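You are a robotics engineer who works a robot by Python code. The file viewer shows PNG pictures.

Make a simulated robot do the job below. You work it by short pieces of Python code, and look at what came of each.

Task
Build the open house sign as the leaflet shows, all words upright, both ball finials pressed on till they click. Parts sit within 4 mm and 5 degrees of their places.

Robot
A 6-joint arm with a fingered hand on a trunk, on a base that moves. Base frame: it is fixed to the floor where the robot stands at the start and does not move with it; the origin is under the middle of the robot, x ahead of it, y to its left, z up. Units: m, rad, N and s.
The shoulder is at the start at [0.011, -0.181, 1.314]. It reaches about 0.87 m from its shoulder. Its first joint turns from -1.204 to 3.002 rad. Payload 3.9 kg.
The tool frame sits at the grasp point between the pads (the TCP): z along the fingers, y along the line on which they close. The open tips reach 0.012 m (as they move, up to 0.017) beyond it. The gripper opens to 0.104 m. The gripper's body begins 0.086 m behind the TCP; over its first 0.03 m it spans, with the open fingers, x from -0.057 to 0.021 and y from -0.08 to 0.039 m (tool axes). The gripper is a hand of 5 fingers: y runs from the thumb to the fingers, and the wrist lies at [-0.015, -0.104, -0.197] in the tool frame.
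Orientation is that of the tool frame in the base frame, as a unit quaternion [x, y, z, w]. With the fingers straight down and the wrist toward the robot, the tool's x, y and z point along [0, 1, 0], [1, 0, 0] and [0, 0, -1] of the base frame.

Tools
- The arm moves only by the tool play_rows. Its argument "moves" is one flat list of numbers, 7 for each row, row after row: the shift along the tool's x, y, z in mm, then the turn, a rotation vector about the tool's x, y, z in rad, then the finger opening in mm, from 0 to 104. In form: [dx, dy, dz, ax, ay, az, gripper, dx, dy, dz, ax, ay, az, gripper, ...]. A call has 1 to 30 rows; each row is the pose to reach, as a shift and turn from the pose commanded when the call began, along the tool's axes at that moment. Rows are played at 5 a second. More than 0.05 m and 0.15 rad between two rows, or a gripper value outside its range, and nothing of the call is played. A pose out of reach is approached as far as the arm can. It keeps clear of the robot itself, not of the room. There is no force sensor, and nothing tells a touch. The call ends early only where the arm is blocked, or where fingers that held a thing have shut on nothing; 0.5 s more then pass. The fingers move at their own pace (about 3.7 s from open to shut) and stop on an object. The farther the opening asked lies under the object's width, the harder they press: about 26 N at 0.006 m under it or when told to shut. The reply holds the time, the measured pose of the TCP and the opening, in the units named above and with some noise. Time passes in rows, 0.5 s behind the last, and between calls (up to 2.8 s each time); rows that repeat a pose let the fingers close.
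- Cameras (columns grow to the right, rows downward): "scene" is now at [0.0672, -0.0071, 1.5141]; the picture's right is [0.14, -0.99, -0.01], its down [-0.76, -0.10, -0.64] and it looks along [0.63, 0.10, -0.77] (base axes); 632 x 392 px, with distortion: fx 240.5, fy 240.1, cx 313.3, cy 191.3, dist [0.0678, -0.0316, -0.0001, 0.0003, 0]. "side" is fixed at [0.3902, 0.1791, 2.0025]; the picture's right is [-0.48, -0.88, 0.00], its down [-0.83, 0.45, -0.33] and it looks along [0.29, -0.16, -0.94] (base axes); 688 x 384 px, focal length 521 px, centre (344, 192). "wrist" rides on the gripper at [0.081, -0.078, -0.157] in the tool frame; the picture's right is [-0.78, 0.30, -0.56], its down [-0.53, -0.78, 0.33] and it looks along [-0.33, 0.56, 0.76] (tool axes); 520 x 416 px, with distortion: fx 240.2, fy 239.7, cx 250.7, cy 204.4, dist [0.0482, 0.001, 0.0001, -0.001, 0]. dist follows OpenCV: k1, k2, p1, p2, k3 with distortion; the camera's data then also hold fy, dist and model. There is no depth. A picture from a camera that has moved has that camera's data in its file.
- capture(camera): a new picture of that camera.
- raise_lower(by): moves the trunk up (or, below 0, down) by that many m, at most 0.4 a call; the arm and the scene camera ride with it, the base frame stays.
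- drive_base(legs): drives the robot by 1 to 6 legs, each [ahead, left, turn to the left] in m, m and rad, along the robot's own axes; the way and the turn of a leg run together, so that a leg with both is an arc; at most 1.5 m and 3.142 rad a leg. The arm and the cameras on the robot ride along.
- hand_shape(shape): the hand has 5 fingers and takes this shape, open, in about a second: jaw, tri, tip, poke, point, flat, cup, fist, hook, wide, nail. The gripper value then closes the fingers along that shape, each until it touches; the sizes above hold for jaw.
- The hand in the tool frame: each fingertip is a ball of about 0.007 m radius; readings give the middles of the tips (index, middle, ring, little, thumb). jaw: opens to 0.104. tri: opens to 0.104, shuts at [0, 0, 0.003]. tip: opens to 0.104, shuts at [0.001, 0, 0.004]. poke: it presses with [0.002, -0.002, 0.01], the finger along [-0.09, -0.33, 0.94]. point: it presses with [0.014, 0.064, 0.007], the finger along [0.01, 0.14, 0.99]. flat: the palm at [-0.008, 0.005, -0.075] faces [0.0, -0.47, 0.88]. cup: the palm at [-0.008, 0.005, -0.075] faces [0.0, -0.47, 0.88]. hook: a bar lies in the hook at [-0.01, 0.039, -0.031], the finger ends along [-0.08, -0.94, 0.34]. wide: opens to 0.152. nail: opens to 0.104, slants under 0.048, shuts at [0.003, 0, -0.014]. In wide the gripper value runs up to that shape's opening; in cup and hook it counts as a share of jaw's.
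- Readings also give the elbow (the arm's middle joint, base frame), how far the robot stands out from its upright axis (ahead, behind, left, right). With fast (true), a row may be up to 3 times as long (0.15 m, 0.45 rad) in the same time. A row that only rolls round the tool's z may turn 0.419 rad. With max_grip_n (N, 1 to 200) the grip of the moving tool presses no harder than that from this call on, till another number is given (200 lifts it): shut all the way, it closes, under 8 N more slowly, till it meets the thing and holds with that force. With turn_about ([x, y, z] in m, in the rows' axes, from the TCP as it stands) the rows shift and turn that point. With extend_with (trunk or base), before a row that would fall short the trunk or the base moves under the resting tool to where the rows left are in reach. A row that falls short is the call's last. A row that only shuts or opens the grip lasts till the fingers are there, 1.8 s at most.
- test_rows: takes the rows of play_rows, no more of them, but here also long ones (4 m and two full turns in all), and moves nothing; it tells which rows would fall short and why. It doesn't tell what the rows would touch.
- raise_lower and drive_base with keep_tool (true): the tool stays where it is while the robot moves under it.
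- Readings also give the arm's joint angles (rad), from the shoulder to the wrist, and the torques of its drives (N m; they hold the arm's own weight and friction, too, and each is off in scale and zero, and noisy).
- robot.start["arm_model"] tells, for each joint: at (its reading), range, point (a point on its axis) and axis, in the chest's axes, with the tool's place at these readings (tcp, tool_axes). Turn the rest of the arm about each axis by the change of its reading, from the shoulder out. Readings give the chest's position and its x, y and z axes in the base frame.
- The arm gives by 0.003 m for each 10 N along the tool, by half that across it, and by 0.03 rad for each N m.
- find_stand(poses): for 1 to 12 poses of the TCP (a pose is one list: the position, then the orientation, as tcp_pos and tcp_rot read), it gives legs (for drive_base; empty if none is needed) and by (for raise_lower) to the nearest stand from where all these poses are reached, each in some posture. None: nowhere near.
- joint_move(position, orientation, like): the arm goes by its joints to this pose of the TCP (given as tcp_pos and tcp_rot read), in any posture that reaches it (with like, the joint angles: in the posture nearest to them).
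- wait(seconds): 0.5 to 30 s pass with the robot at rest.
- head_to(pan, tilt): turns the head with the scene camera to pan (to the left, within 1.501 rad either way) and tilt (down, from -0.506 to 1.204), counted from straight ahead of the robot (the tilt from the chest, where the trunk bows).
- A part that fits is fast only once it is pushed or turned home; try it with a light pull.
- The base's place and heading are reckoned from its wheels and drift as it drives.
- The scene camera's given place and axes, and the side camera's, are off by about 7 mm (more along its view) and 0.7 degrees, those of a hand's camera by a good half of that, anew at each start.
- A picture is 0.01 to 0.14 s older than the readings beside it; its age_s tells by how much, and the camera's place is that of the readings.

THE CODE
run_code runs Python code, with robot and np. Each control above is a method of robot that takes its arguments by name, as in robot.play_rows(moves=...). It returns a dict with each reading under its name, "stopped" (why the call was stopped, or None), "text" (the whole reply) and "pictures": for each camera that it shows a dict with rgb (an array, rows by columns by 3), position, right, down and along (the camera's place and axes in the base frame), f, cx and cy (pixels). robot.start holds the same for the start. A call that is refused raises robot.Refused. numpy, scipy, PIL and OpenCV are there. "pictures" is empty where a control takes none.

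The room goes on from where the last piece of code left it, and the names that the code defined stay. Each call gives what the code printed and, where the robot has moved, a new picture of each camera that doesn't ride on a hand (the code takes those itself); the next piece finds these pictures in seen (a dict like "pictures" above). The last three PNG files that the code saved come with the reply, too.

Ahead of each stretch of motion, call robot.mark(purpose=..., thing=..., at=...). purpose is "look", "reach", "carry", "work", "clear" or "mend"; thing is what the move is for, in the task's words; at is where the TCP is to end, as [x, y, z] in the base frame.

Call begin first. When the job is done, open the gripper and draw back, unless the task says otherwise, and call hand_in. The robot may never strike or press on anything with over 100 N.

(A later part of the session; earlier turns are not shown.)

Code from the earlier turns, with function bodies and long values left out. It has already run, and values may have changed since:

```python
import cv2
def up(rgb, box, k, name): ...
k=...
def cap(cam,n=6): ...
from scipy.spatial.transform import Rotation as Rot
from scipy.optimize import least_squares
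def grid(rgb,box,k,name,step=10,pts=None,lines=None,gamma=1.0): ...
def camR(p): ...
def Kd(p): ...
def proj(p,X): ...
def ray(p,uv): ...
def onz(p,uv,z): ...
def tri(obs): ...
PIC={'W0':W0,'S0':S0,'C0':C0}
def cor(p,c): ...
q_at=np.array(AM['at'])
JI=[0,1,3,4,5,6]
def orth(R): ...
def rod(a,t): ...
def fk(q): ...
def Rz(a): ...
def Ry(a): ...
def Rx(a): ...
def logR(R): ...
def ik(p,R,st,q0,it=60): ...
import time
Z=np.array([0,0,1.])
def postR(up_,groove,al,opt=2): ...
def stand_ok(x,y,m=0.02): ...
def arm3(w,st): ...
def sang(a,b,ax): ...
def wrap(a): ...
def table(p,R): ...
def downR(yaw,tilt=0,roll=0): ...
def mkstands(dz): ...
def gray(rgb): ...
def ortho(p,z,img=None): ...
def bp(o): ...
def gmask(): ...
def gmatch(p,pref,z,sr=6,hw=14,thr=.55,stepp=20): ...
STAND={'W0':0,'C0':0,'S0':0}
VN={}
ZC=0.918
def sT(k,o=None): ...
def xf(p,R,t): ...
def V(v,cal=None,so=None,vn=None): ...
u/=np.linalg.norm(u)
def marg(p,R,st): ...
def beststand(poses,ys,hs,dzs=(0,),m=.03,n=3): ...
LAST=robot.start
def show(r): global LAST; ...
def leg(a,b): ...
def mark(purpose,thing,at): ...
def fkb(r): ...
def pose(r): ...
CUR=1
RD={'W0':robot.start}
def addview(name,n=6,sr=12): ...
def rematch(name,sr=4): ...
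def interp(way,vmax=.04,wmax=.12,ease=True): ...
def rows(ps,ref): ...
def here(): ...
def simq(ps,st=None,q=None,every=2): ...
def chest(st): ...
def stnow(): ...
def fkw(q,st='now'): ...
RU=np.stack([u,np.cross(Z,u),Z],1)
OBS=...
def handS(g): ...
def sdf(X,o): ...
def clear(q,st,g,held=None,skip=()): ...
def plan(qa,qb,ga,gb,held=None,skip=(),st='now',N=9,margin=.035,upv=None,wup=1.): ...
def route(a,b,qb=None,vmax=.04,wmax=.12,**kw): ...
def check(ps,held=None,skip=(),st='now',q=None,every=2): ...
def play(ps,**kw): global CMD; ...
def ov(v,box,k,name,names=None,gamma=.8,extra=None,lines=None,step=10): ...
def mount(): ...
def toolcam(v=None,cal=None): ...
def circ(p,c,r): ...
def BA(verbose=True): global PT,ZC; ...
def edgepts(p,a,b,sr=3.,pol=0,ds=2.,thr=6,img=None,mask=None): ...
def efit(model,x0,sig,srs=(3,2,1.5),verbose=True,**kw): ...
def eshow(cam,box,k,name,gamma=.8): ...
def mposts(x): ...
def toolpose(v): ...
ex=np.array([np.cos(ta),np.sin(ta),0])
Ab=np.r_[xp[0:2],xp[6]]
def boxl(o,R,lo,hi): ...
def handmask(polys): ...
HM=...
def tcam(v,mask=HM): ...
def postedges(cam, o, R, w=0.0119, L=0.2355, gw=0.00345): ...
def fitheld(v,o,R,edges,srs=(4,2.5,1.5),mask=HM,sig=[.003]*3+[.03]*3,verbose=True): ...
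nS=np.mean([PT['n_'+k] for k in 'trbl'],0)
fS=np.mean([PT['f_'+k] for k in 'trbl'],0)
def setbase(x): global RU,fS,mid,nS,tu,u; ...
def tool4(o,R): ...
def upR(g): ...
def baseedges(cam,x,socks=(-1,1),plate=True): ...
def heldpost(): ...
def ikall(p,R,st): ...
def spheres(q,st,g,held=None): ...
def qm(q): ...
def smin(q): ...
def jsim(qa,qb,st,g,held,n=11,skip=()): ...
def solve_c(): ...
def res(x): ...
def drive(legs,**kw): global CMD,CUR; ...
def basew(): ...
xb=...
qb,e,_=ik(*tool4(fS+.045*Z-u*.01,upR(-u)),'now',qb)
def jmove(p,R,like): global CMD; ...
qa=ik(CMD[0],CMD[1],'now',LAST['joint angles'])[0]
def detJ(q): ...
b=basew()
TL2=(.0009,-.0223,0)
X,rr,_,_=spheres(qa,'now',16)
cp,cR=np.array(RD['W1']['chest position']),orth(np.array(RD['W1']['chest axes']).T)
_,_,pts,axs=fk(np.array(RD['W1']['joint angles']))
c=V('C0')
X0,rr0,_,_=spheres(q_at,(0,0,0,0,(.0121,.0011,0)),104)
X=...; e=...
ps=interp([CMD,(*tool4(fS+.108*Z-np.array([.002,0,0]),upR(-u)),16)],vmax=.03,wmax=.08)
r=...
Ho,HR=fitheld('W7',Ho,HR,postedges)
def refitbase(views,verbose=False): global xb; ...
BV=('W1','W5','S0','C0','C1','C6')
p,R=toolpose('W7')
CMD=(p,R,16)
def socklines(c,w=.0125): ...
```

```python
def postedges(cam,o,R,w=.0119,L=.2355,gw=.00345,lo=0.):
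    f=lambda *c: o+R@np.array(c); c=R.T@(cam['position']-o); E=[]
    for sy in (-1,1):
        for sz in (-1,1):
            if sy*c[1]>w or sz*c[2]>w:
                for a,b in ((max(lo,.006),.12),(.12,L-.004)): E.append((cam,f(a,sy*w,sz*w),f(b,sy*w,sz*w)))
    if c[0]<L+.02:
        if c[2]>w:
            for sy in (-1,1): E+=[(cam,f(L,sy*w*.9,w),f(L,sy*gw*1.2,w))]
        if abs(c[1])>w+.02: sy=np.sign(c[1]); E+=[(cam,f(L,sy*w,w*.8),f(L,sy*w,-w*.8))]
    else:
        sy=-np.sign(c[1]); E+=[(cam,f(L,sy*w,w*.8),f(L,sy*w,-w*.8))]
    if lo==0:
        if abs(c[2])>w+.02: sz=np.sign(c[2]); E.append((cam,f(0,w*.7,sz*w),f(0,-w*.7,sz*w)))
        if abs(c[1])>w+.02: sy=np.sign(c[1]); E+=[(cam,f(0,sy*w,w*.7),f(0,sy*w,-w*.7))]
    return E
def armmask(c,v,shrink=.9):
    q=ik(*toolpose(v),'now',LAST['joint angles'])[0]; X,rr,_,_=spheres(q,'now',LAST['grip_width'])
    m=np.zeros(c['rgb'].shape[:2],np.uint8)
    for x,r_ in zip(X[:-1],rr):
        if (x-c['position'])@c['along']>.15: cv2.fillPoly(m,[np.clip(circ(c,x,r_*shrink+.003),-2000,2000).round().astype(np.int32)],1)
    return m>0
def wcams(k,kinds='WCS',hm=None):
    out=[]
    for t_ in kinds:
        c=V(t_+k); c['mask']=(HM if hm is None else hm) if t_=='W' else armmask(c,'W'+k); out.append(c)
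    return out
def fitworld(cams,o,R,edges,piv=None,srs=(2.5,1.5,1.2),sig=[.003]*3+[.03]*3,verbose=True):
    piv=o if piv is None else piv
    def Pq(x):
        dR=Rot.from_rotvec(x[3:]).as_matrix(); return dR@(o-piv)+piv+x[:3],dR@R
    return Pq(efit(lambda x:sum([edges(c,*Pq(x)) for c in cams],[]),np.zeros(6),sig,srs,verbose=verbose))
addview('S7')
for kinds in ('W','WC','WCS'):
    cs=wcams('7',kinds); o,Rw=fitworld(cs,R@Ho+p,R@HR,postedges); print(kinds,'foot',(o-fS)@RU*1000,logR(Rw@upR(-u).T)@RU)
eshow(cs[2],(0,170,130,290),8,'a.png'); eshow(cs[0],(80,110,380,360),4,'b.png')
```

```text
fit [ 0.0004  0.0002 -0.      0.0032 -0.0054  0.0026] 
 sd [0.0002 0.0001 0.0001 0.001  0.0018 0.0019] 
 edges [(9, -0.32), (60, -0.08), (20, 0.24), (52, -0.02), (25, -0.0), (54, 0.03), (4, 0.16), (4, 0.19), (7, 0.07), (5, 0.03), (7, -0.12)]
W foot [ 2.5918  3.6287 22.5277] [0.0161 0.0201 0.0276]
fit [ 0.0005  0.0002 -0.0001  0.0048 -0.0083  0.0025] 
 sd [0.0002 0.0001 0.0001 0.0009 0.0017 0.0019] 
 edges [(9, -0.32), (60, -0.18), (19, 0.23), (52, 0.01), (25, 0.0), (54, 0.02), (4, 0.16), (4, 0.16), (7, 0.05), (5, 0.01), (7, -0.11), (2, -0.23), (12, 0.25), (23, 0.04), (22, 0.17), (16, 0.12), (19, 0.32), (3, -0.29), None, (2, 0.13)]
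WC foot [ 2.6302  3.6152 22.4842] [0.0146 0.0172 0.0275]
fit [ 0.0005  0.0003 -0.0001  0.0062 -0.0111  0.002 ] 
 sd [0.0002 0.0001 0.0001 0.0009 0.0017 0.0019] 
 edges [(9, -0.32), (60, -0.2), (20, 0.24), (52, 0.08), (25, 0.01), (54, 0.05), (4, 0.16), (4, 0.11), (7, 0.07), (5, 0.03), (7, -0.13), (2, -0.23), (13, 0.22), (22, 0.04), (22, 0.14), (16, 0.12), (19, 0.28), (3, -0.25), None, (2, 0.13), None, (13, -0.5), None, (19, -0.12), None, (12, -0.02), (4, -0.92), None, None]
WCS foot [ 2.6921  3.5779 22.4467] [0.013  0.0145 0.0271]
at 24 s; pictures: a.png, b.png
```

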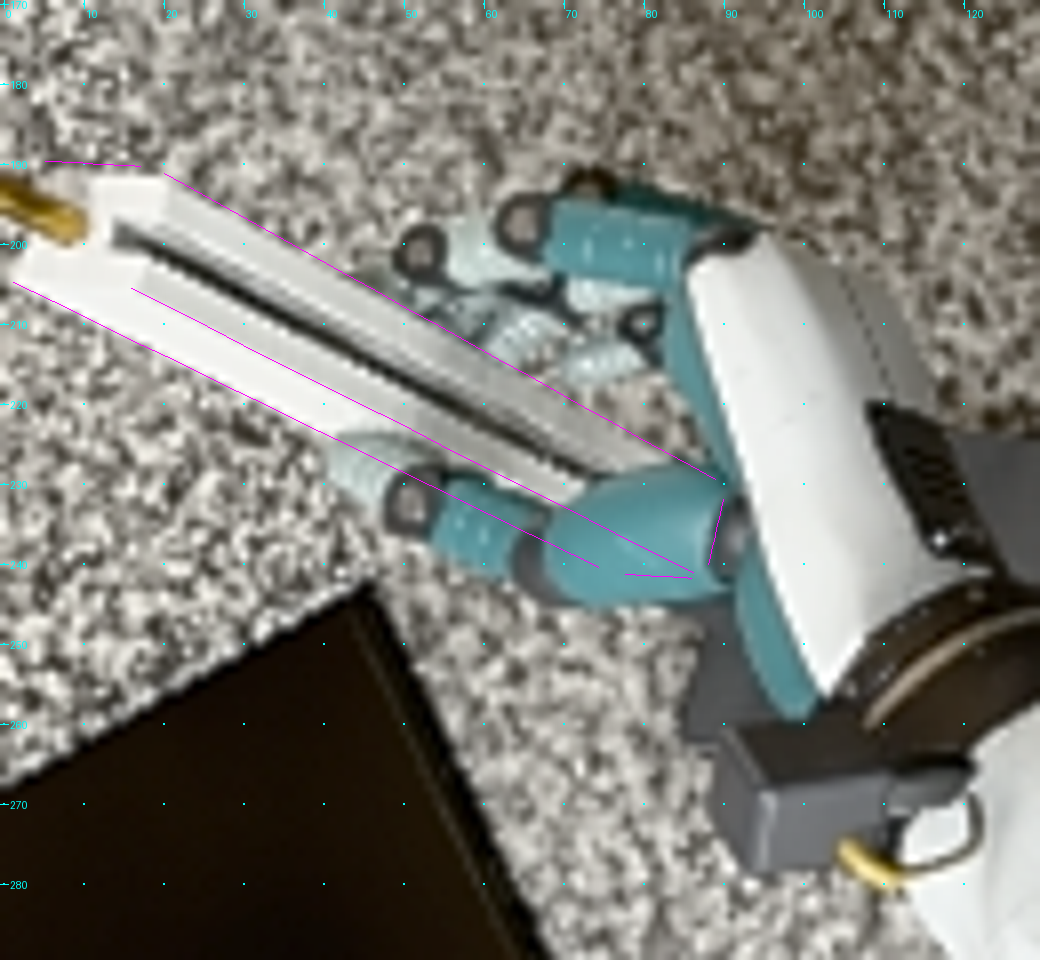

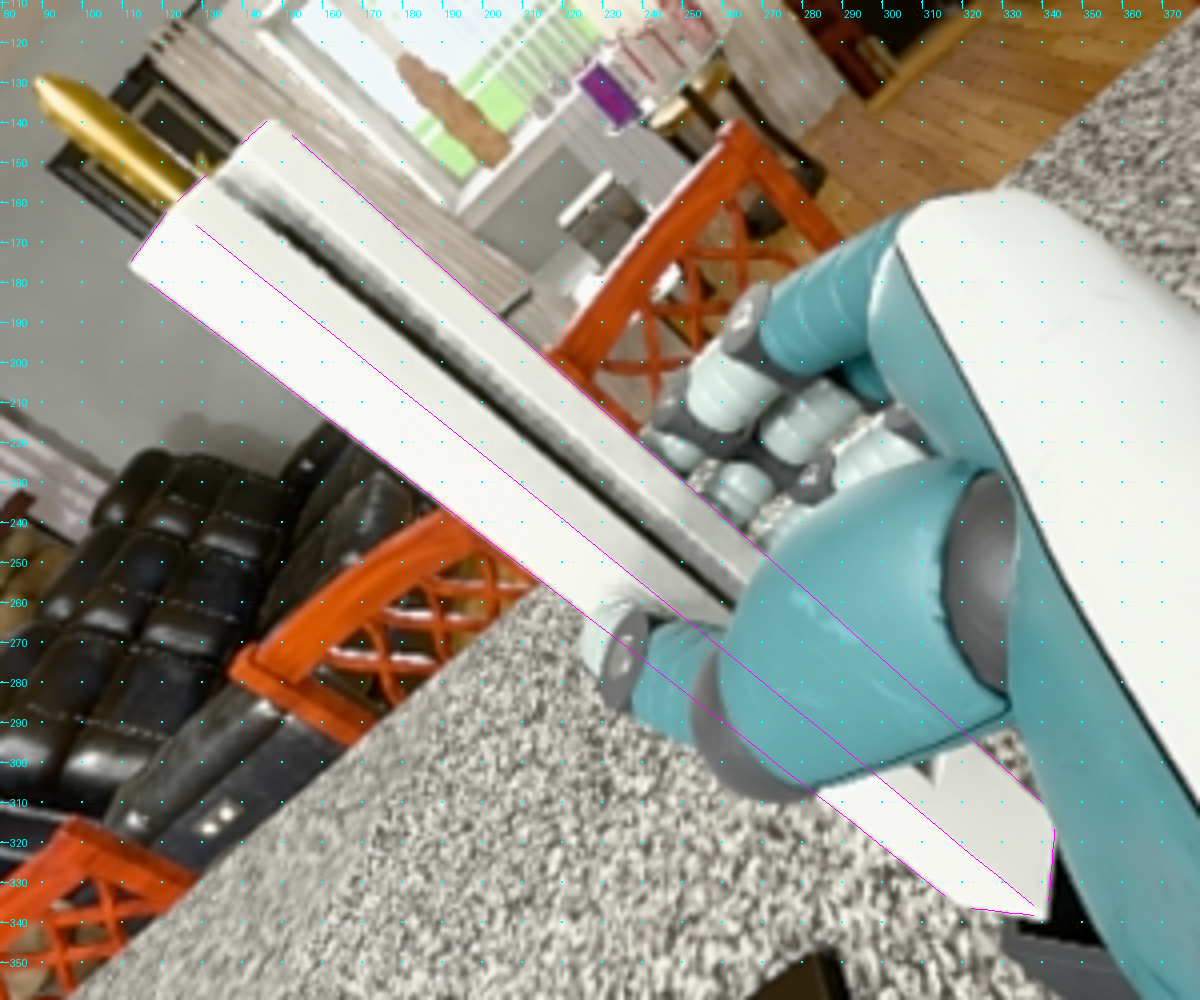

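```python
def register(v,sr=6):
    """pose of one view from the granite only, the world fixed"""
    for s_ in (sr,3):
        a,b,o=gmatch(V(v),V('S0'),ZC,sr=s_,thr=.7 if v[0]=='W' else .55)
        if len(o)<4: print(v,'few matches',len(o)); return
        Xs=onz(V('S0'),a,ZC)
        def res(x): return np.r_[((onz(V(v,vn={v:x}),b,ZC)-Xs)[:,:2]/(.0003 if v[0]=='W' else .001)).ravel(),x/[.001,.001,.001,.003,.003,.003]]
        VN[v]=least_squares(res,VN.get(v,np.zeros(6)),x_scale=.003,loss='cauchy').x
    print(v,len(o),'VN',VN[v])
NV=7
def look(kinds='WC',n=5,sr=6):
    global NV
    NV+=1; k=str(NV)
    for t_ in kinds:
        v=t_+k; PIC[v]=cap({'W':'wrist','C':'scene','S':'side'}[t_],n); STAND[v]=CUR; RD[v]=LAST
        if t_!='S': register(v,sr)
    return k
def sockloc(cams,sx,o,Rw):
    cs=[]
    for c in cams:
        c=dict(c); m=c['mask'].astype(np.uint8)
        P_=proj(c,np.concatenate([np.linspace(a,b,5) for a,b in boxl(o,Rw,(0,-.012,-.012),(.236,.012,.012))])); m2=np.zeros_like(m)
        cv2.fillConvexPoly(m2,cv2.convexHull(P_.round().astype(np.int32)),1); c['mask']=(m|cv2.dilate(m2,np.ones((3,3),np.uint8)))>0; cs.append(c)
    d=efit(lambda x:sum([baseedges(c,xb+np.r_[x,np.zeros(8)],socks=(sx,),plate=False) for c in cs],[]),[0,0],[.0007,.0007],srs=(1.5,1.2))
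    return np.r_[d,0]
cs=wcams('7','WC'); o,Rw=fitworld(cs,R@Ho+p,R@HR,postedges,verbose=False); Ho,HR=R.T@(o-p),R.T@Rw
print(sockloc(cs[:1],1,o,Rw)@RU*1000)
r=play(interp([CMD,(*tool4(fS+.004*Z,upR(-u)),16)],vmax=.007,ease=False))
def poststate(S,g,sx,lo=0.,kinds='WC'):
    global Ho,HR,k,cs,o,Rw,p,R
    k=look(kinds); p,R=toolpose('W'+k); cs=wcams(k,kinds)
    o,Rw=fitworld(cs,R@Ho+p,R@HR,lambda c,o,R:postedges(c,o,R,lo=lo),srs=(4,2.5,1.5,1.2)); h2,R2=R.T@(o-p),R.T@Rw
    print('in-hand change',(h2-Ho)*1000,logR(R2@HR.T)); Ho,HR=h2,R2
    print('tool err',(p-CMD[0])@RU*1000,logR(R@CMD[1].T)@RU)
    print('FOOT',(o-S)@RU*1000,logR(Rw@upR(g).T)@RU)
poststate(fS,-u,1); print(sockloc(cs[:1],1,o,Rw)@RU*1000)
ov('W'+k,(290,290,370,370),12,'a.png',names=[],lines=socklines(fS,.0172),gamma=.6)
```

```text
fit [-0.0004  0.0002] 
 sd [0.0005 0.0006] 
 edges [None, None, None, None, None, (7, -0.01)]
[-0.0134  0.4342  0.    ]
stopped None | t 25.6 tcp [0.864, 0.4998, 1.1083] [0.651, 0.365, 0.609, -0.269] grip 0.0196 
 q [0.501, 0.494, 0.0, 1.189, -0.801, -0.553, 2.648] tau [20.16, 9.19, 0.41, 6.24, -0.8, 0.28, -0.23] 
 base [0.0806, 0.2502, 0.987] trunk [-0.366, 0.091] chest [0.0375, 0.2326, 1.2645]
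 err vs cmd mm [ 3.835  -0.6328 -4.1059] rot [0.0009 0.0038 0.0067] []
{"joints allow a turn about the tool's z of": [1.396, -0.349]}
W8 71 VN [ 0.0004  0.0004 -0.0001 -0.0009  0.0012  0.0003]
C8 113 VN [ 0.0001  0.0003  0.0001  0.0002 -0.0001 -0.0002]
fit [ 0.0021  0.0032  0.0002  0.0254 -0.0169 -0.0077] 
 sd [0.0002 0.0001 0.0001 0.0009 0.0017 0.002 ] 
 edges [(12, -0.35), (60, -0.2), (19, 0.33), (52, 0.02), (24, 0.03), (55, 0.01), (4, 0.1), (4, 0.2), (7, 0.12), (8, 0.09), (7, -0.12), (3, -0.07), (13, 0.29), (20, 0.11), (26, 0.21), (15, 0.13), (18, 0.31), (3, -0.29), (2, -0.16), (3, 0.09)]
in-hand change [ 0.6264 -0.1968  3.793 ] [-0.0104  0.0296  0.0024]
tool err [ 1.1878 -2.5879 -4.8471] [0.0012 0.004  0.0065]
FOOT [ 4.5096 -2.2918 -0.7115] [ 0.0013 -0.0266 -0.0012]
fit [-0.0003  0.    ] 
 sd [0.0003 0.0002] 
 edges [(6, 0.05), None, (5, -0.07), None, None, (1, -0.05)]
[-0.1112  0.2272  0.    ]
at 26 s; pictures: scene, side, a.png
```

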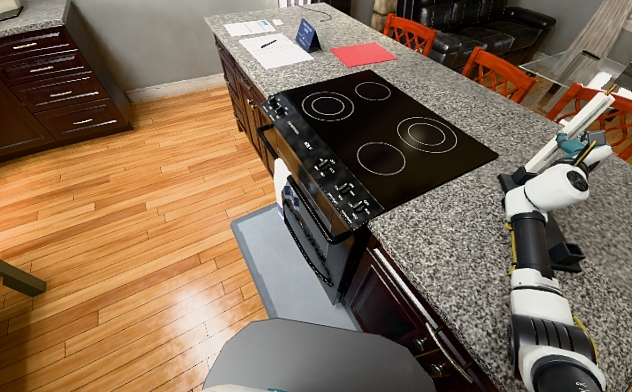

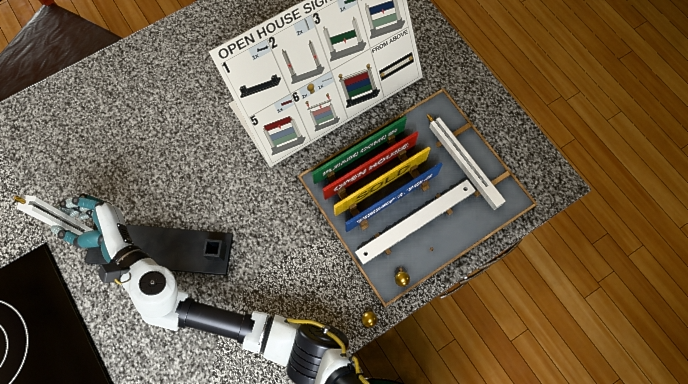

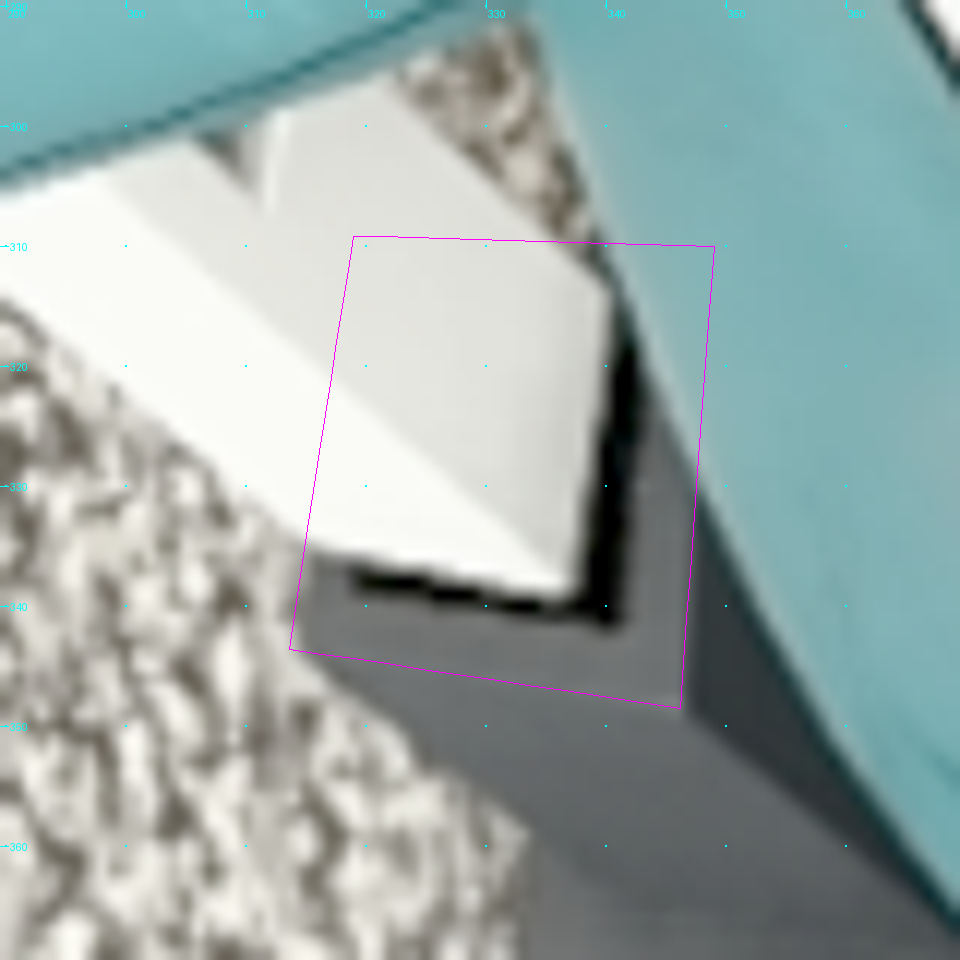

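```python
CMD=(p,R,16)
tgt=tool4(fS+.0025*Z,upR(-u))
r=play([(p+.003*Z,R,16),(*tgt,16),(*tgt,16)])
poststate(fS,-u,1); print(sockloc(cs[:1],1,o,Rw)@RU*1000); print(r['fingertips'])
ov('W'+k,(290,290,370,370),12,'a.png',names=[],lines=socklines(fS,.0172),gamma=.6)
```

```text
stopped None | t 26.5 tcp [0.8609, 0.5014, 1.1093] [0.657, 0.371, 0.601, -0.264] grip 0.019 
 q [0.501, 0.489, 0.0, 1.22, -0.744, -0.585, 2.569] tau [20.93, 8.67, 0.45, 6.17, -0.94, 0.4, -0.11] 
 base [0.0806, 0.2502, 0.987] trunk [-0.366, 0.091] chest [0.0374, 0.2327, 1.2645]
 err vs cmd mm [ 0.5009  0.8412 -1.681 ] rot [ 0.0033 -0.0025  0.0006] []
{"joints allow a turn about the tool's z of": [1.396, -0.524]}
W9 69 VN [-0.0003 -0.0009 -0.0008  0.0001  0.0004 -0.0003]
C9 114 VN [ 0.0001  0.0003  0.      0.0002 -0.0001 -0.0002]
fit [-0.0008 -0.0001 -0.0004 -0.004   0.0056 -0.0133] 
 sd [0.0002 0.0001 0.0001 0.0009 0.0018 0.0025] 
 edges [(12, -0.37), (58, -0.12), (19, 0.24), (52, 0.02), (24, 0.03), (27, 0.02), (4, 0.12), (4, 0.15), (7, 0.03), (8, 0.13), (7, -0.33), None, (12, 0.22), (18, 0.04), (27, 0.16), (15, 0.08), (19, 0.28), (3, -0.33), (2, -0.1), (3, 0.05)]
in-hand change [-0.446  -0.5914 -0.4651] [-0.0121 -0.0079  0.0039]
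tool err [-0.1722  0.1052 -1.7165] [-0.0007 -0.0035 -0.0013]
FOOT [-0.2143  0.5709  0.3731] [ 0.0017  0.003  -0.0146]
fit [-0.0002 -0.0002] 
 sd [0.0006 0.0004] 
 edges [None, None, (5, -0.05), (1, 0.2), None, None]
[-0.2951 -0.0041  0.    ]
[[0.0049, 0.0173, 0.0033], [-0.0115, 0.0167, 0.0026], [-0.0275, 0.0141, 0.0007], [-0.0414, 0.0144, -0.0123], [0.0002, -0.0181, 0.0036]]
at 27 s; pictures: scene, side, a.png
```

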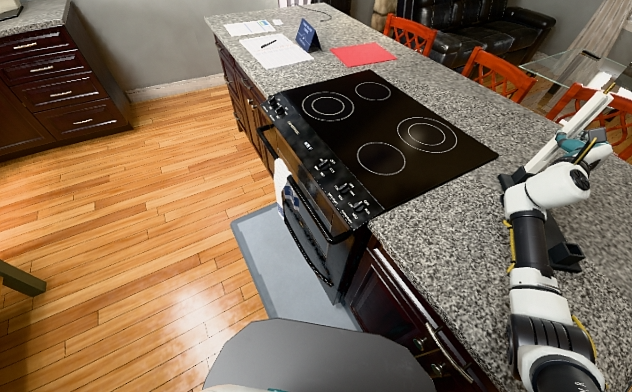

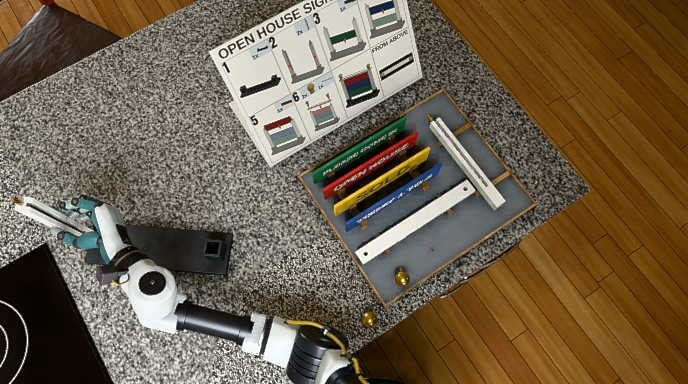

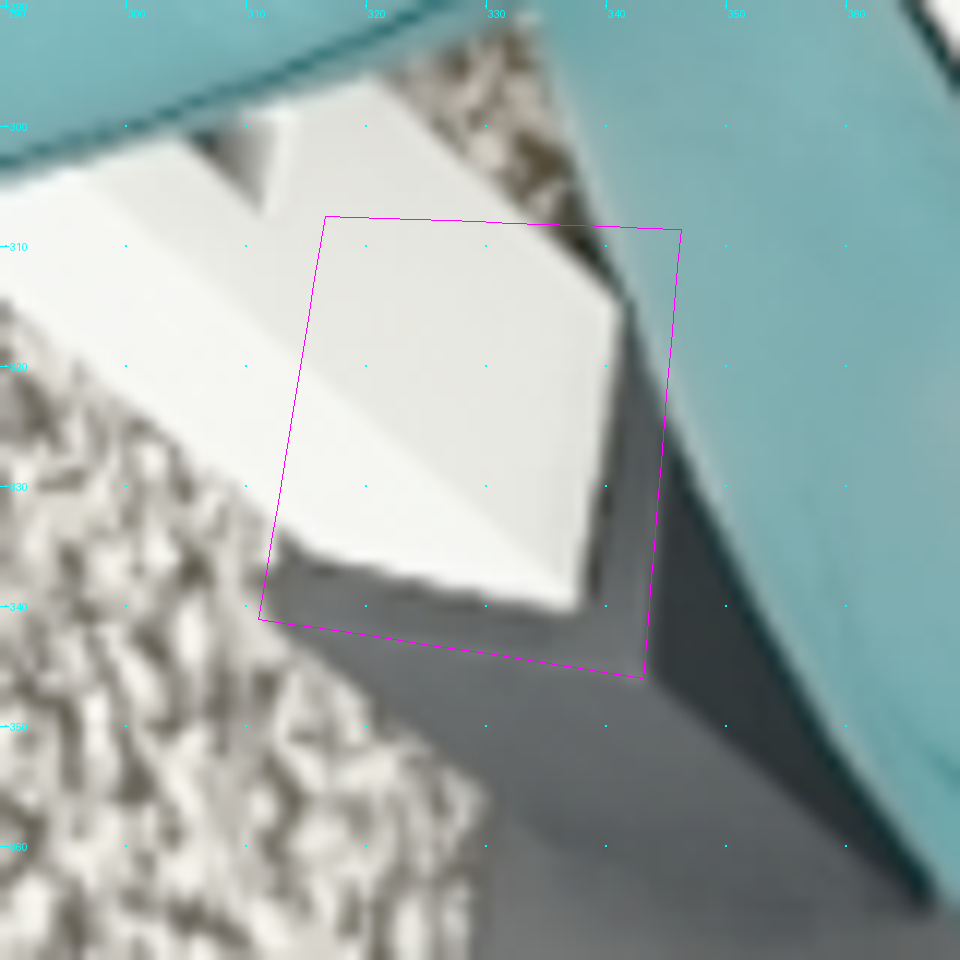

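```python
CMD=(p,R,16); v_=RU[:,1]
r=play([(*tool4(fS+h*Z-.0001*v_,upR(-u)),16) for h in (.0004,-.001,-.003,-.005)])
poststate(fS,-u,1,lo=.012); print(r['fingertips'])
ov('W'+k,(280,280,370,370),11,'a.png',names=[],lines=socklines(fS,.0172),gamma=.6)
```

```text
stopped None | t 27.7 tcp [0.8604, 0.5008, 1.1053] [0.655, 0.373, 0.6, -0.267] grip 0.0192 
 q [0.492, 0.494, 0.0, 1.213, -0.747, -0.567, 2.587] tau [19.76, 9.0, 0.4, 5.97, -0.87, 0.38, -0.18] 
 base [0.0806, 0.2502, 0.987] trunk [-0.366, 0.091] chest [0.0374, 0.2326, 1.2645]
 err vs cmd mm [-0.1469  0.7902  1.4285] rot [ 0.0011  0.0033 -0.0044] []
{"joints allow a turn about the tool's z of": [1.396, -0.349]}
W10 67 VN [ 0.0013  0.0002  0.0001 -0.0009  0.002   0.0006]
C10 112 VN [ 0.0001  0.0003  0.      0.0002 -0.0002 -0.0002]
fit [ 0.0028  0.0023  0.0002  0.0156 -0.0159  0.0049] 
 sd [0.0007 0.0003 0.0001 0.0019 0.004  0.002 ] 
 edges [(9, -0.15), (59, -0.09), (14, 0.05), (52, 0.04), (21, 0.03), (54, 0.0), (4, 0.08), (4, 0.05), (7, -0.0), (4, 0.02), (13, 0.25), (18, 0.13), (27, 0.32), (14, 0.23), (18, 0.32), (3, -0.32)]
in-hand change [0.5889 1.0388 3.4386] [ 0.0022  0.0223 -0.0043]
tool err [-0.3985 -0.4072  1.06  ] [ 0.0039  0.0028 -0.0057]
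FOOT [ 2.6964 -1.1196 -3.7534] [-0.0004 -0.0191 -0.0008]
[[0.0049, 0.0173, 0.0033], [-0.0106, 0.0167, 0.0034], [-0.0284, 0.0142, 0.0004], [-0.0414, 0.0144, -0.0123], [0.0002, -0.0181, 0.0036]]
at 28 s; pictures: scene, side, a.png
```

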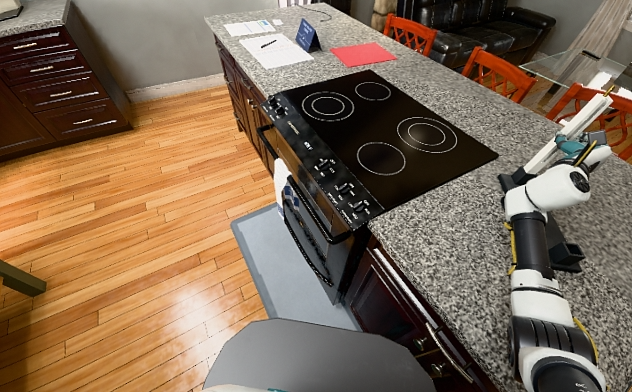

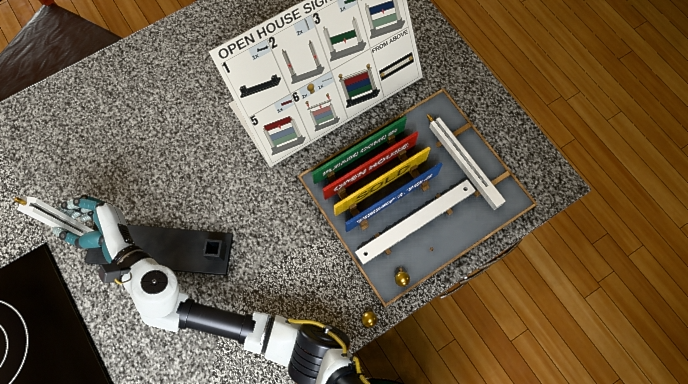

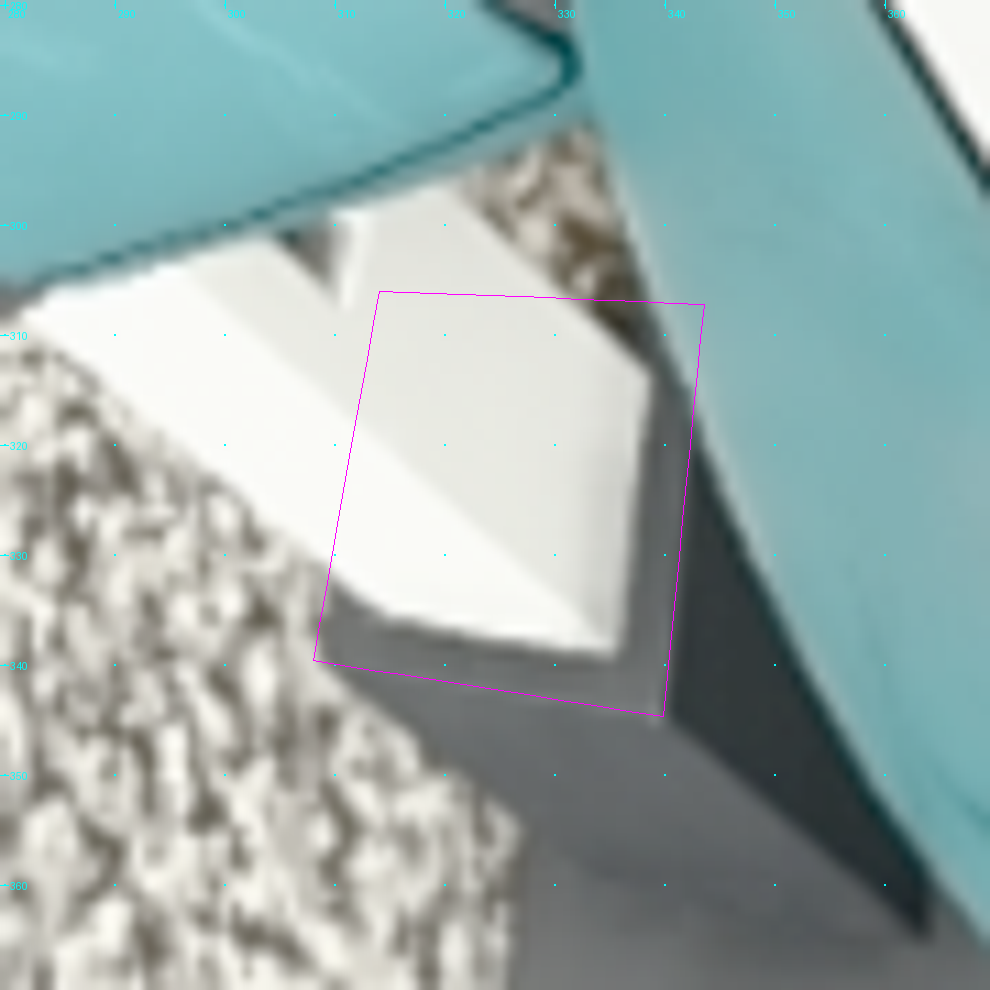

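```python
def postin(S,g,kinds='WC',new=True):
    """post that stands in the mouth S: tilt, yaw and depth"""
    global Ho,HR,k,cs,o,Rw,p,R
    if new: k=look(kinds)
    p,R=toolpose('W'+k); cs=wcams(k,kinds); o0=R@Ho+p; o0=np.r_[S[:2],o0[2]]
    a=R@(Ho+HR[:,0]*.13)+p-S; a/=np.linalg.norm(a); dR=Rot.from_rotvec(np.cross(Z,a)).as_matrix()
    o,Rw=fitworld(cs,dR@(o0-S)+S,dR@upR(g),lambda c,o,R:postedges(c,o,R,lo=S[2]-o0[2]+.006),piv=S,sig=[.0001,.0001,.003,.02,.02,.02],srs=(3,2,1.5,1.2),verbose=False)
    h2,R2=R.T@(o-p),R.T@Rw; print('in-hand change',(h2-Ho)*1000,logR(R2@HR.T)); Ho,HR=h2,R2
    print('tool err',(p-CMD[0])@RU*1000,logR(R@CMD[1].T)@RU); print('FOOT',(o-S)@RU*1000,logR(Rw@upR(g).T)@RU)
postin(fS,-u,new=False)
c0=CMD
r=play([(c0[0]-h*Z,c0[1],16) for h in (.004,.009,.014,.019,.023)])
postin(fS,-u)
ov('W'+k,(260,270,370,370),9,'a.png',names=[],lines=socklines(fS,.0172),gamma=.6)
```

```text
in-hand change [-0.3138 -1.292  -2.3493] [ 0.0026 -0.0131  0.0068]
tool err [-0.3985 -0.4072  1.06  ] [ 0.0039  0.0028 -0.0057]
FOOT [ 0.3522  0.2143 -3.8632] [ 0.0069 -0.0061 -0.0005]
stopped None | t 29.2 tcp [0.8601, 0.5019, 1.0826] [0.655, 0.373, 0.6, -0.268] grip 0.0192 
 q [0.48, 0.487, 0.0, 1.148, -0.848, -0.518, 2.7] tau [17.96, 9.05, 0.49, 5.58, -0.64, 0.0, -0.27] 
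 base [0.0806, 0.2502, 0.987] trunk [-0.366, 0.091] chest [0.0372, 0.2327, 1.2645]
 err vs cmd mm [-0.4531  1.9008  1.7291] rot [ 0.0024  0.004  -0.0032] []
{"joints allow a turn about the tool's z of": [1.396, -0.349]}
W11 77 VN [-0.0001  0.0007  0.0012 -0.0007  0.0024 -0.0003]
C11 116 VN [ 0.      0.0003  0.0001  0.0002 -0.0001 -0.0002]
in-hand change [ 0.5623 -0.4216 -1.301 ] [ 0.0351 -0.0018  0.0002]
tool err [ 0.8913 -0.5813  1.7836] [ 0.0039  0.0029 -0.0037]
FOOT [  0.4171   0.5737 -25.4475] [ 0.0122 -0.0007  0.0359]
at 29 s; pictures: scene, side, a.png
```

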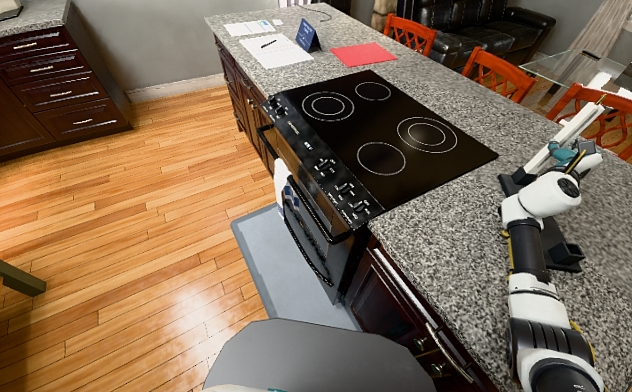

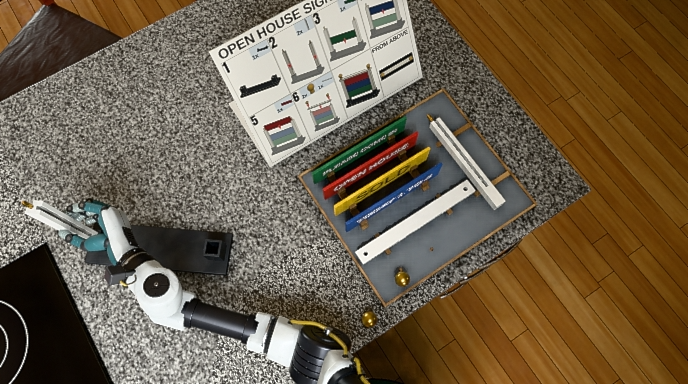

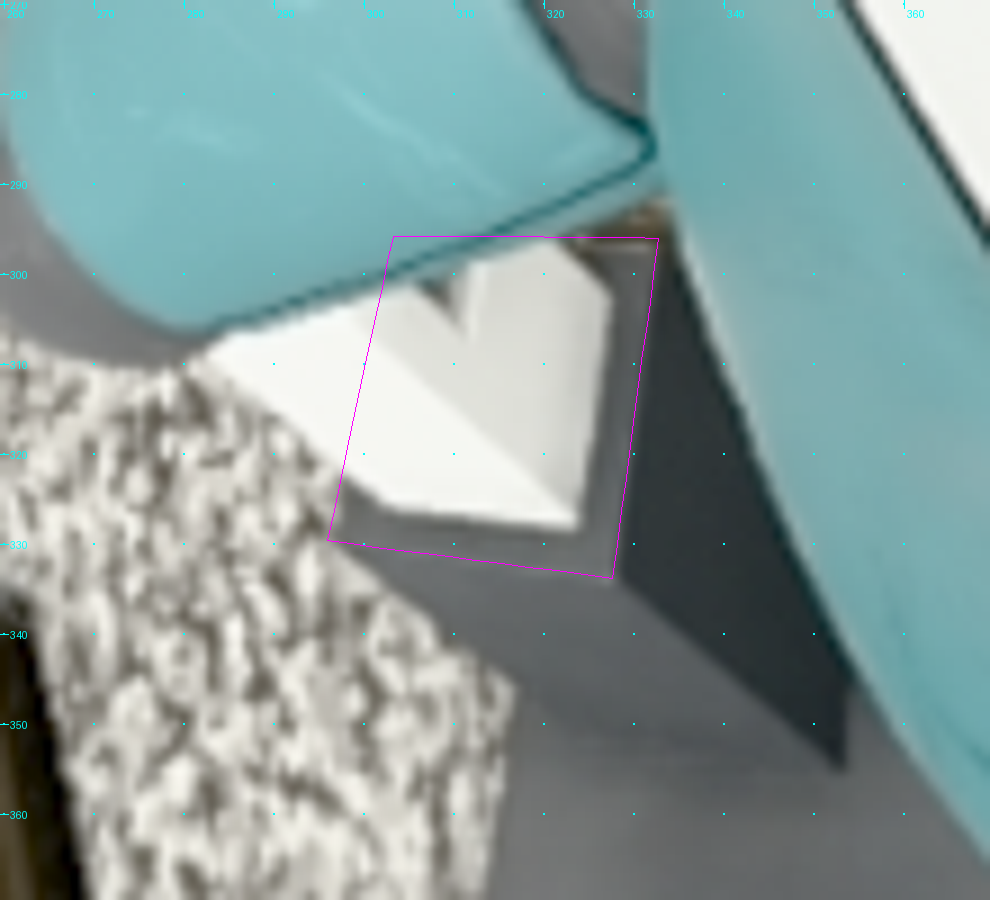

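```python
c0=CMD
mark('work','first post',c0[0]-.023*Z)
r=play([(c0[0]-h*Z+v_*.0008-u*.0003,c0[1],16) for h in (.005,.010,.015,.019,.022,.0235)])
postin(fS,-u)
ov('W'+k,(260,270,370,370),9,'a.png',names=[],lines=socklines(fS,.0172),gamma=.6)
```

```text
stopped None | t 30.9 tcp [0.8613, 0.501, 1.0619] [0.653, 0.373, 0.601, -0.268] grip 0.0192 
 q [0.471, 0.482, 0.0, 1.082, -0.974, -0.478, 2.836] tau [14.02, 6.65, 0.51, 3.51, -0.12, -0.14, -0.6] 
 base [0.0807, 0.2502, 0.987] trunk [-0.366, 0.091] chest [0.0367, 0.2313, 1.2666]
 err vs cmd mm [1.5843 0.8198 4.5287] rot [ 0.0042  0.0003 -0.0023] []
{"joints allow a turn about the tool's z of": [1.396, -0.175]}
W12 88 VN [ 0.0005 -0.0008 -0.0011 -0.0016  0.0008  0.0024]
C12 129 VN [-0.0001  0.0002  0.0002  0.0001  0.     -0.0001]
in-hand change [ 0.9488  0.6591 -0.448 ] [ 0.0113 -0.007  -0.0054]
tool err [ 0.9562 -0.5534  4.2455] [ 0.0025 -0.0004 -0.0041]
FOOT [  0.3036   0.6531 -45.4041] [0.0072 0.0043 0.0466]
at 31 s; pictures: scene, side, a.png
```

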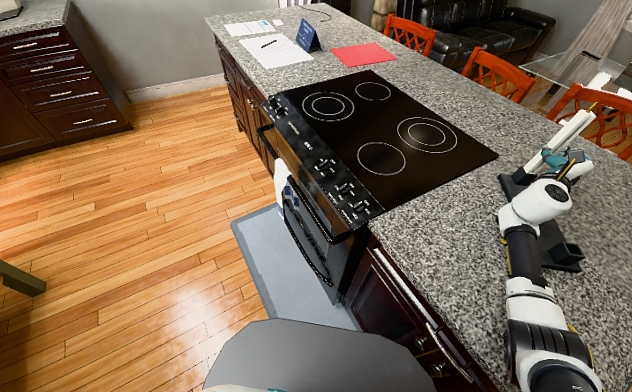

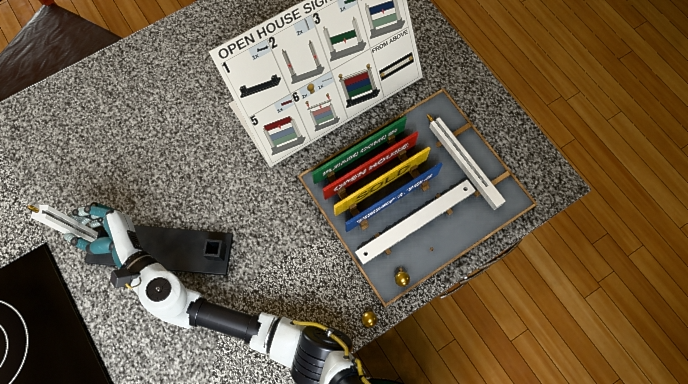

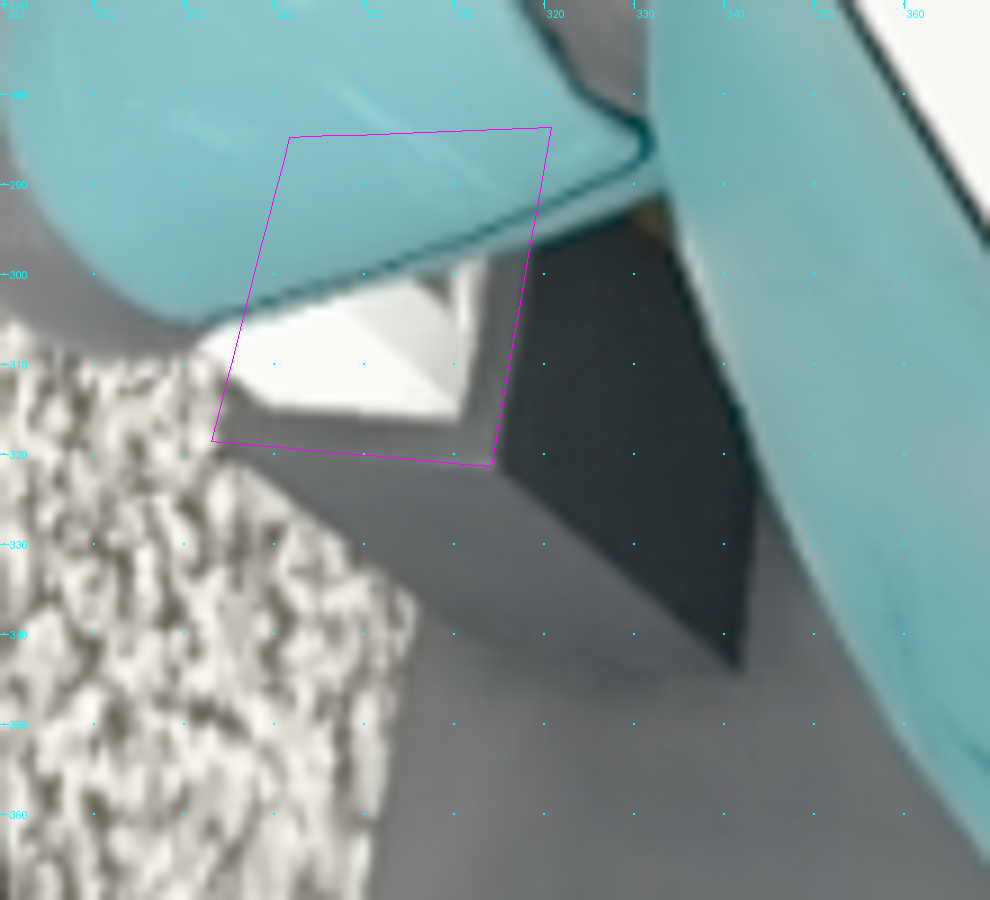

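```python
OBS['postF']=(fS+Z*(-.045+.132),RU,np.array([.012,.012,.133]))
def stand_ok(x,y,m=0.02):
    if x>0.409-0.075*(y-0.086)-0.285-m: return False
    if np.hypot(x-.34,y-.573)<.285+m: return False
    if np.hypot(x-.283+0.07*max(0,y-.61),min(0,y-.605))<.265+m: return False
    return True
def search(poses,ys,hs,dzs,m=.02,skip=(),n=4,tilt=(0,-.02,0),cmin=.02):
    best=[]
    for dz in dzs:
      for y in ys:
        x=0.2
        while not stand_ok(x,y,m): x-=.002
        for h in np.radians(hs):
            st=(x,y,h,dz,tilt); p_,R_=poses[0]
            for _,q,_ in ikall(p_,R_,st):
                if detJ(q)>0: continue
                Q=[q]; sc=qm(q); cl=1
                for p_,R_ in poses[1:]:
                    q,e,_=ik(p_,R_,st,q,it=20); Q.append(q); sc=min(sc,qm(q) if e<5e-4 else -1)
                if sc<0: continue
                for q in Q:
                    D,ns,_,_=clear(q,st,24,None,skip)
                    if D.min()<cl: cl=D.min(); cn=(ns[D.min(1).argmin()],int(D.min(0).argmin()))
                if cl>cmin: best.append((sc,st,Q,cl,cn))
    best.sort(key=lambda a:-a[0])
    for b in best[:n]: print('  %.2f'%b[0],np.round(b[1][:2],3),round(np.degrees(b[1][2])),b[1][3],'clear %.3f'%b[3],b[4],[np.round(q[JI],2).tolist() for q in b[2]])
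    return best
t=time.time()
for ad in (10,20,30,40):
    al=np.radians(ad); s=.14; print('alpha',ad)
    Rn=postR(Z,u,al,2)@Rz(-.07)
    search([(nS+(s-.045)*Z,Rn),(nS+(s+.015)*Z,Rn)],np.arange(.3,.76,.075),np.arange(25,91,7),(.04,-.05),cmin=.005)
    search([(Ab+ex*s,postR(ex,Z,al,2)),(Ab+ex*s+.05*Z,postR(ex,Z,al,2))],np.arange(-.1,.21,.1),np.arange(10,66,7),(.04,),skip=('postA','tray','counter'),tilt=(.01,0,0),cmin=0)
print(time.time()-t)
```

```text
alpha 10
  0.16 [-0.002  0.6  ] 60 -0.05 clear 0.053 ('postF', 15) [[0.58, 0.98, 0.46, -0.58, -1.67, 0.23], [0.56, 1.06, 0.62, -0.54, -1.76, 0.1]]
  0.14 [0.008 0.525] 60 -0.05 clear 0.053 ('postF', 15) [[0.67, 0.87, 0.52, -0.7, -1.8, 0.21], [0.69, 0.93, 0.65, -0.71, -1.86, 0.07]]
  0.13 [0.042 0.45 ] 46 -0.05 clear 0.053 ('postF', 15) [[1.09, 0.45, 0.22, -1.11, -1.81, 0.32], [1.07, 0.48, 0.42, -1.15, -1.88, 0.12]]
  0.12 [0.008 0.525] 53 -0.05 clear 0.053 ('postF', 15) [[0.97, 0.71, 0.24, -0.97, -1.68, 0.28], [0.95, 0.75, 0.45, -0.97, -1.77, 0.1]]
  0.42 [ 0.116 -0.1  ] 31 0.04 clear 0.004 ('blue', 8) [[0.2, 0.86, 1.51, 1.49, -1.58, -1.04], [0.2, 0.97, 1.61, 1.6, -1.58, -0.94]]
  0.30 [0.11 0.  ] 31 0.04 clear 0.004 ('blue', 8) [[0.13, 1.05, 1.31, 1.69, -1.56, -1.28], [0.08, 1.19, 1.42, 1.83, -1.53, -1.2]]
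  0.21 [0.102 0.1  ] 31 0.04 clear 0.004 ('blue', 8) [[0.29, 1.07, 0.9, 1.62, -1.72, -1.59], [0.19, 1.2, 1.06, 1.81, -1.7, -1.48]]
  0.20 [0.11 0.  ] 24 0.04 clear 0.004 ('blue', 8) [[0.41, 0.8, 1.22, 1.39, -1.77, -1.3], [0.4, 0.88, 1.34, 1.5, -1.81, -1.18]]
alpha 20
  0.20 [-0.002  0.6  ] 53 -0.05 clear 0.058 ('postF', 16) [[0.79, 0.87, 0.49, -0.67, -1.64, 0.25], [0.84, 0.91, 0.58, -0.7, -1.71, 0.12]]
  0.19 [0.008 0.525] 53 -0.05 clear 0.058 ('postF', 16) [[0.84, 0.75, 0.53, -0.76, -1.76, 0.25], [0.9, 0.79, 0.62, -0.81, -1.82, 0.12]]
  0.17 [-0.002  0.6  ] 60 -0.05 clear 0.059 ('postF', 15) [[0.41, 1.06, 0.7, -0.29, -1.76, 0.3], [0.45, 1.14, 0.79, -0.28, -1.84, 0.19]]
  0.15 [0.008 0.525] 60 0.04 clear 0.059 ('postF', 15) [[0.66, 0.82, 0.39, -0.57, -1.66, 0.46], [0.58, 0.9, 0.65, -0.49, -1.81, 0.33]]
  0.33 [ 0.116 -0.1  ] 38 0.04 clear 0.008 ('blue', 8) [[0.11, 1.01, 1.38, 1.71, -1.57, -1.02], [0.07, 1.15, 1.49, 1.85, -1.54, -0.94]]
  0.23 [0.11 0.  ] 38 0.04 clear 0.007 ('blue', 8) [[0.05, 1.14, 1.15, 1.85, -1.62, -1.28], [-0.07, 1.32, 1.26, 2.05, -1.55, -1.23]]
  0.19 [ 0.116 -0.1  ] 31 0.04 clear 0.008 ('blue', 8) [[0.37, 0.76, 1.29, 1.44, -1.79, -1.03], [0.37, 0.85, 1.41, 1.55, -1.82, -0.91]]
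  0.16 [0.11 0.  ] 31 0.04 clear 0.007 ('blue', 8) [[0.38, 0.91, 1.07, 1.51, -1.83, -1.27], [0.34, 1.01, 1.21, 1.65, -1.84, -1.15]]
alpha 30
  0.24 [-0.002  0.6  ] 53 -0.05 clear 0.065 ('postF', 16) [[0.66, 0.94, 0.71, -0.43, -1.72, 0.29], [0.76, 0.97, 0.75, -0.49, -1.77, 0.17]]
  0.23 [0.008 0.525] 46 -0.05 clear 0.066 ('postF', 16) [[0.97, 0.63, 0.55, -0.78, -1.72, 0.3], [1.05, 0.65, 0.6, -0.83, -1.77, 0.18]]
  0.23 [-0.002  0.6  ] 46 -0.05 clear 0.064 ('postF', 16) [[0.94, 0.75, 0.5, -0.7, -1.61, 0.28], [1.02, 0.77, 0.56, -0.75, -1.66, 0.16]]
  0.23 [0.008 0.525] 53 0.04 clear 0.068 ('postF', 14) [[0.74, 0.73, 0.52, -0.57, -1.66, 0.48], [0.74, 0.78, 0.69, -0.56, -1.78, 0.35]]
  0.26 [ 0.116 -0.1  ] 45 0.04 clear 0.005 ('red', 9) [[0.01, 1.11, 1.21, 1.92, -1.61, -1.04], [-0.1, 1.29, 1.33, 2.11, -1.54, -1.0]]
  0.19 [0.11 0.  ] 45 0.04 clear 0.005 ('red', 9) [[0.02, 1.17, 0.91, 1.93, -1.75, -1.32], [-0.2, 1.37, 1.05, 2.22, -1.66, -1.28]]
  0.18 [ 0.116 -0.1  ] 38 0.04 clear 0.005 ('red', 9) [[0.32, 0.88, 1.14, 1.6, -1.83, -1.01], [0.28, 0.99, 1.28, 1.74, -1.82, -0.89]]
  0.08 [0.11 0.  ] 38 0.04 clear 0.005 ('red', 9) [[0.38, 0.97, 0.83, 1.56, -1.92, -1.29], [0.27, 1.1, 1.03, 1.77, -1.91, -1.15]]
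alpha 40
  0.28 [-0.002  0.6  ] 46 -0.05 clear 0.071 ('postF', 14) [[0.83, 0.81, 0.73, -0.48, -1.68, 0.3], [0.95, 0.82, 0.74, -0.55, -1.72, 0.19]]
  0.28 [0.008 0.525] 39 -0.05 clear 0.071 ('postF', 14) [[1.06, 0.5, 0.56, -0.75, -1.68, 0.35], [1.16, 0.51, 0.58, -0.8, -1.73, 0.26]]
  0.27 [0.008 0.525] 46 0.04 clear 0.071 ('postF', 14) [[0.81, 0.63, 0.6, -0.57, -1.63, 0.5], [0.85, 0.66, 0.72, -0.58, -1.74, 0.38]]
  0.25 [-0.002  0.6  ] 39 -0.05 clear 0.071 ('postF', 14) [[1.05, 0.63, 0.51, -0.69, -1.57, 0.32], [1.15, 0.64, 0.53, -0.74, -1.62, 0.22]]
  0.22 [ 0.116 -0.1  ] 52 0.04 clear 0.004 ('red', 9) [[-0.05, 1.16, 0.99, 2.06, -1.72, -1.09], [-0.25, 1.36, 1.13, 2.33, -1.62, -1.07]]
  0.11 [ 0.116 -0.1  ] 45 0.04 clear 0.004 ('red', 9) [[0.29, 0.96, 0.93, 1.72, -1.9, -1.03], [0.18, 1.1, 1.11, 1.92, -1.86, -0.91]]
  0.01 [0.11 0.  ] 59 0.04 clear 0.004 ('red', 9) [[0.01, 1.18, 0.35, 1.94, -1.96, -1.55], [-0.68, 1.44, 0.7, 2.66, -1.77, -1.52]]
5.683607339859009
at 31 s; pictures: none, as the robot has not moved
```

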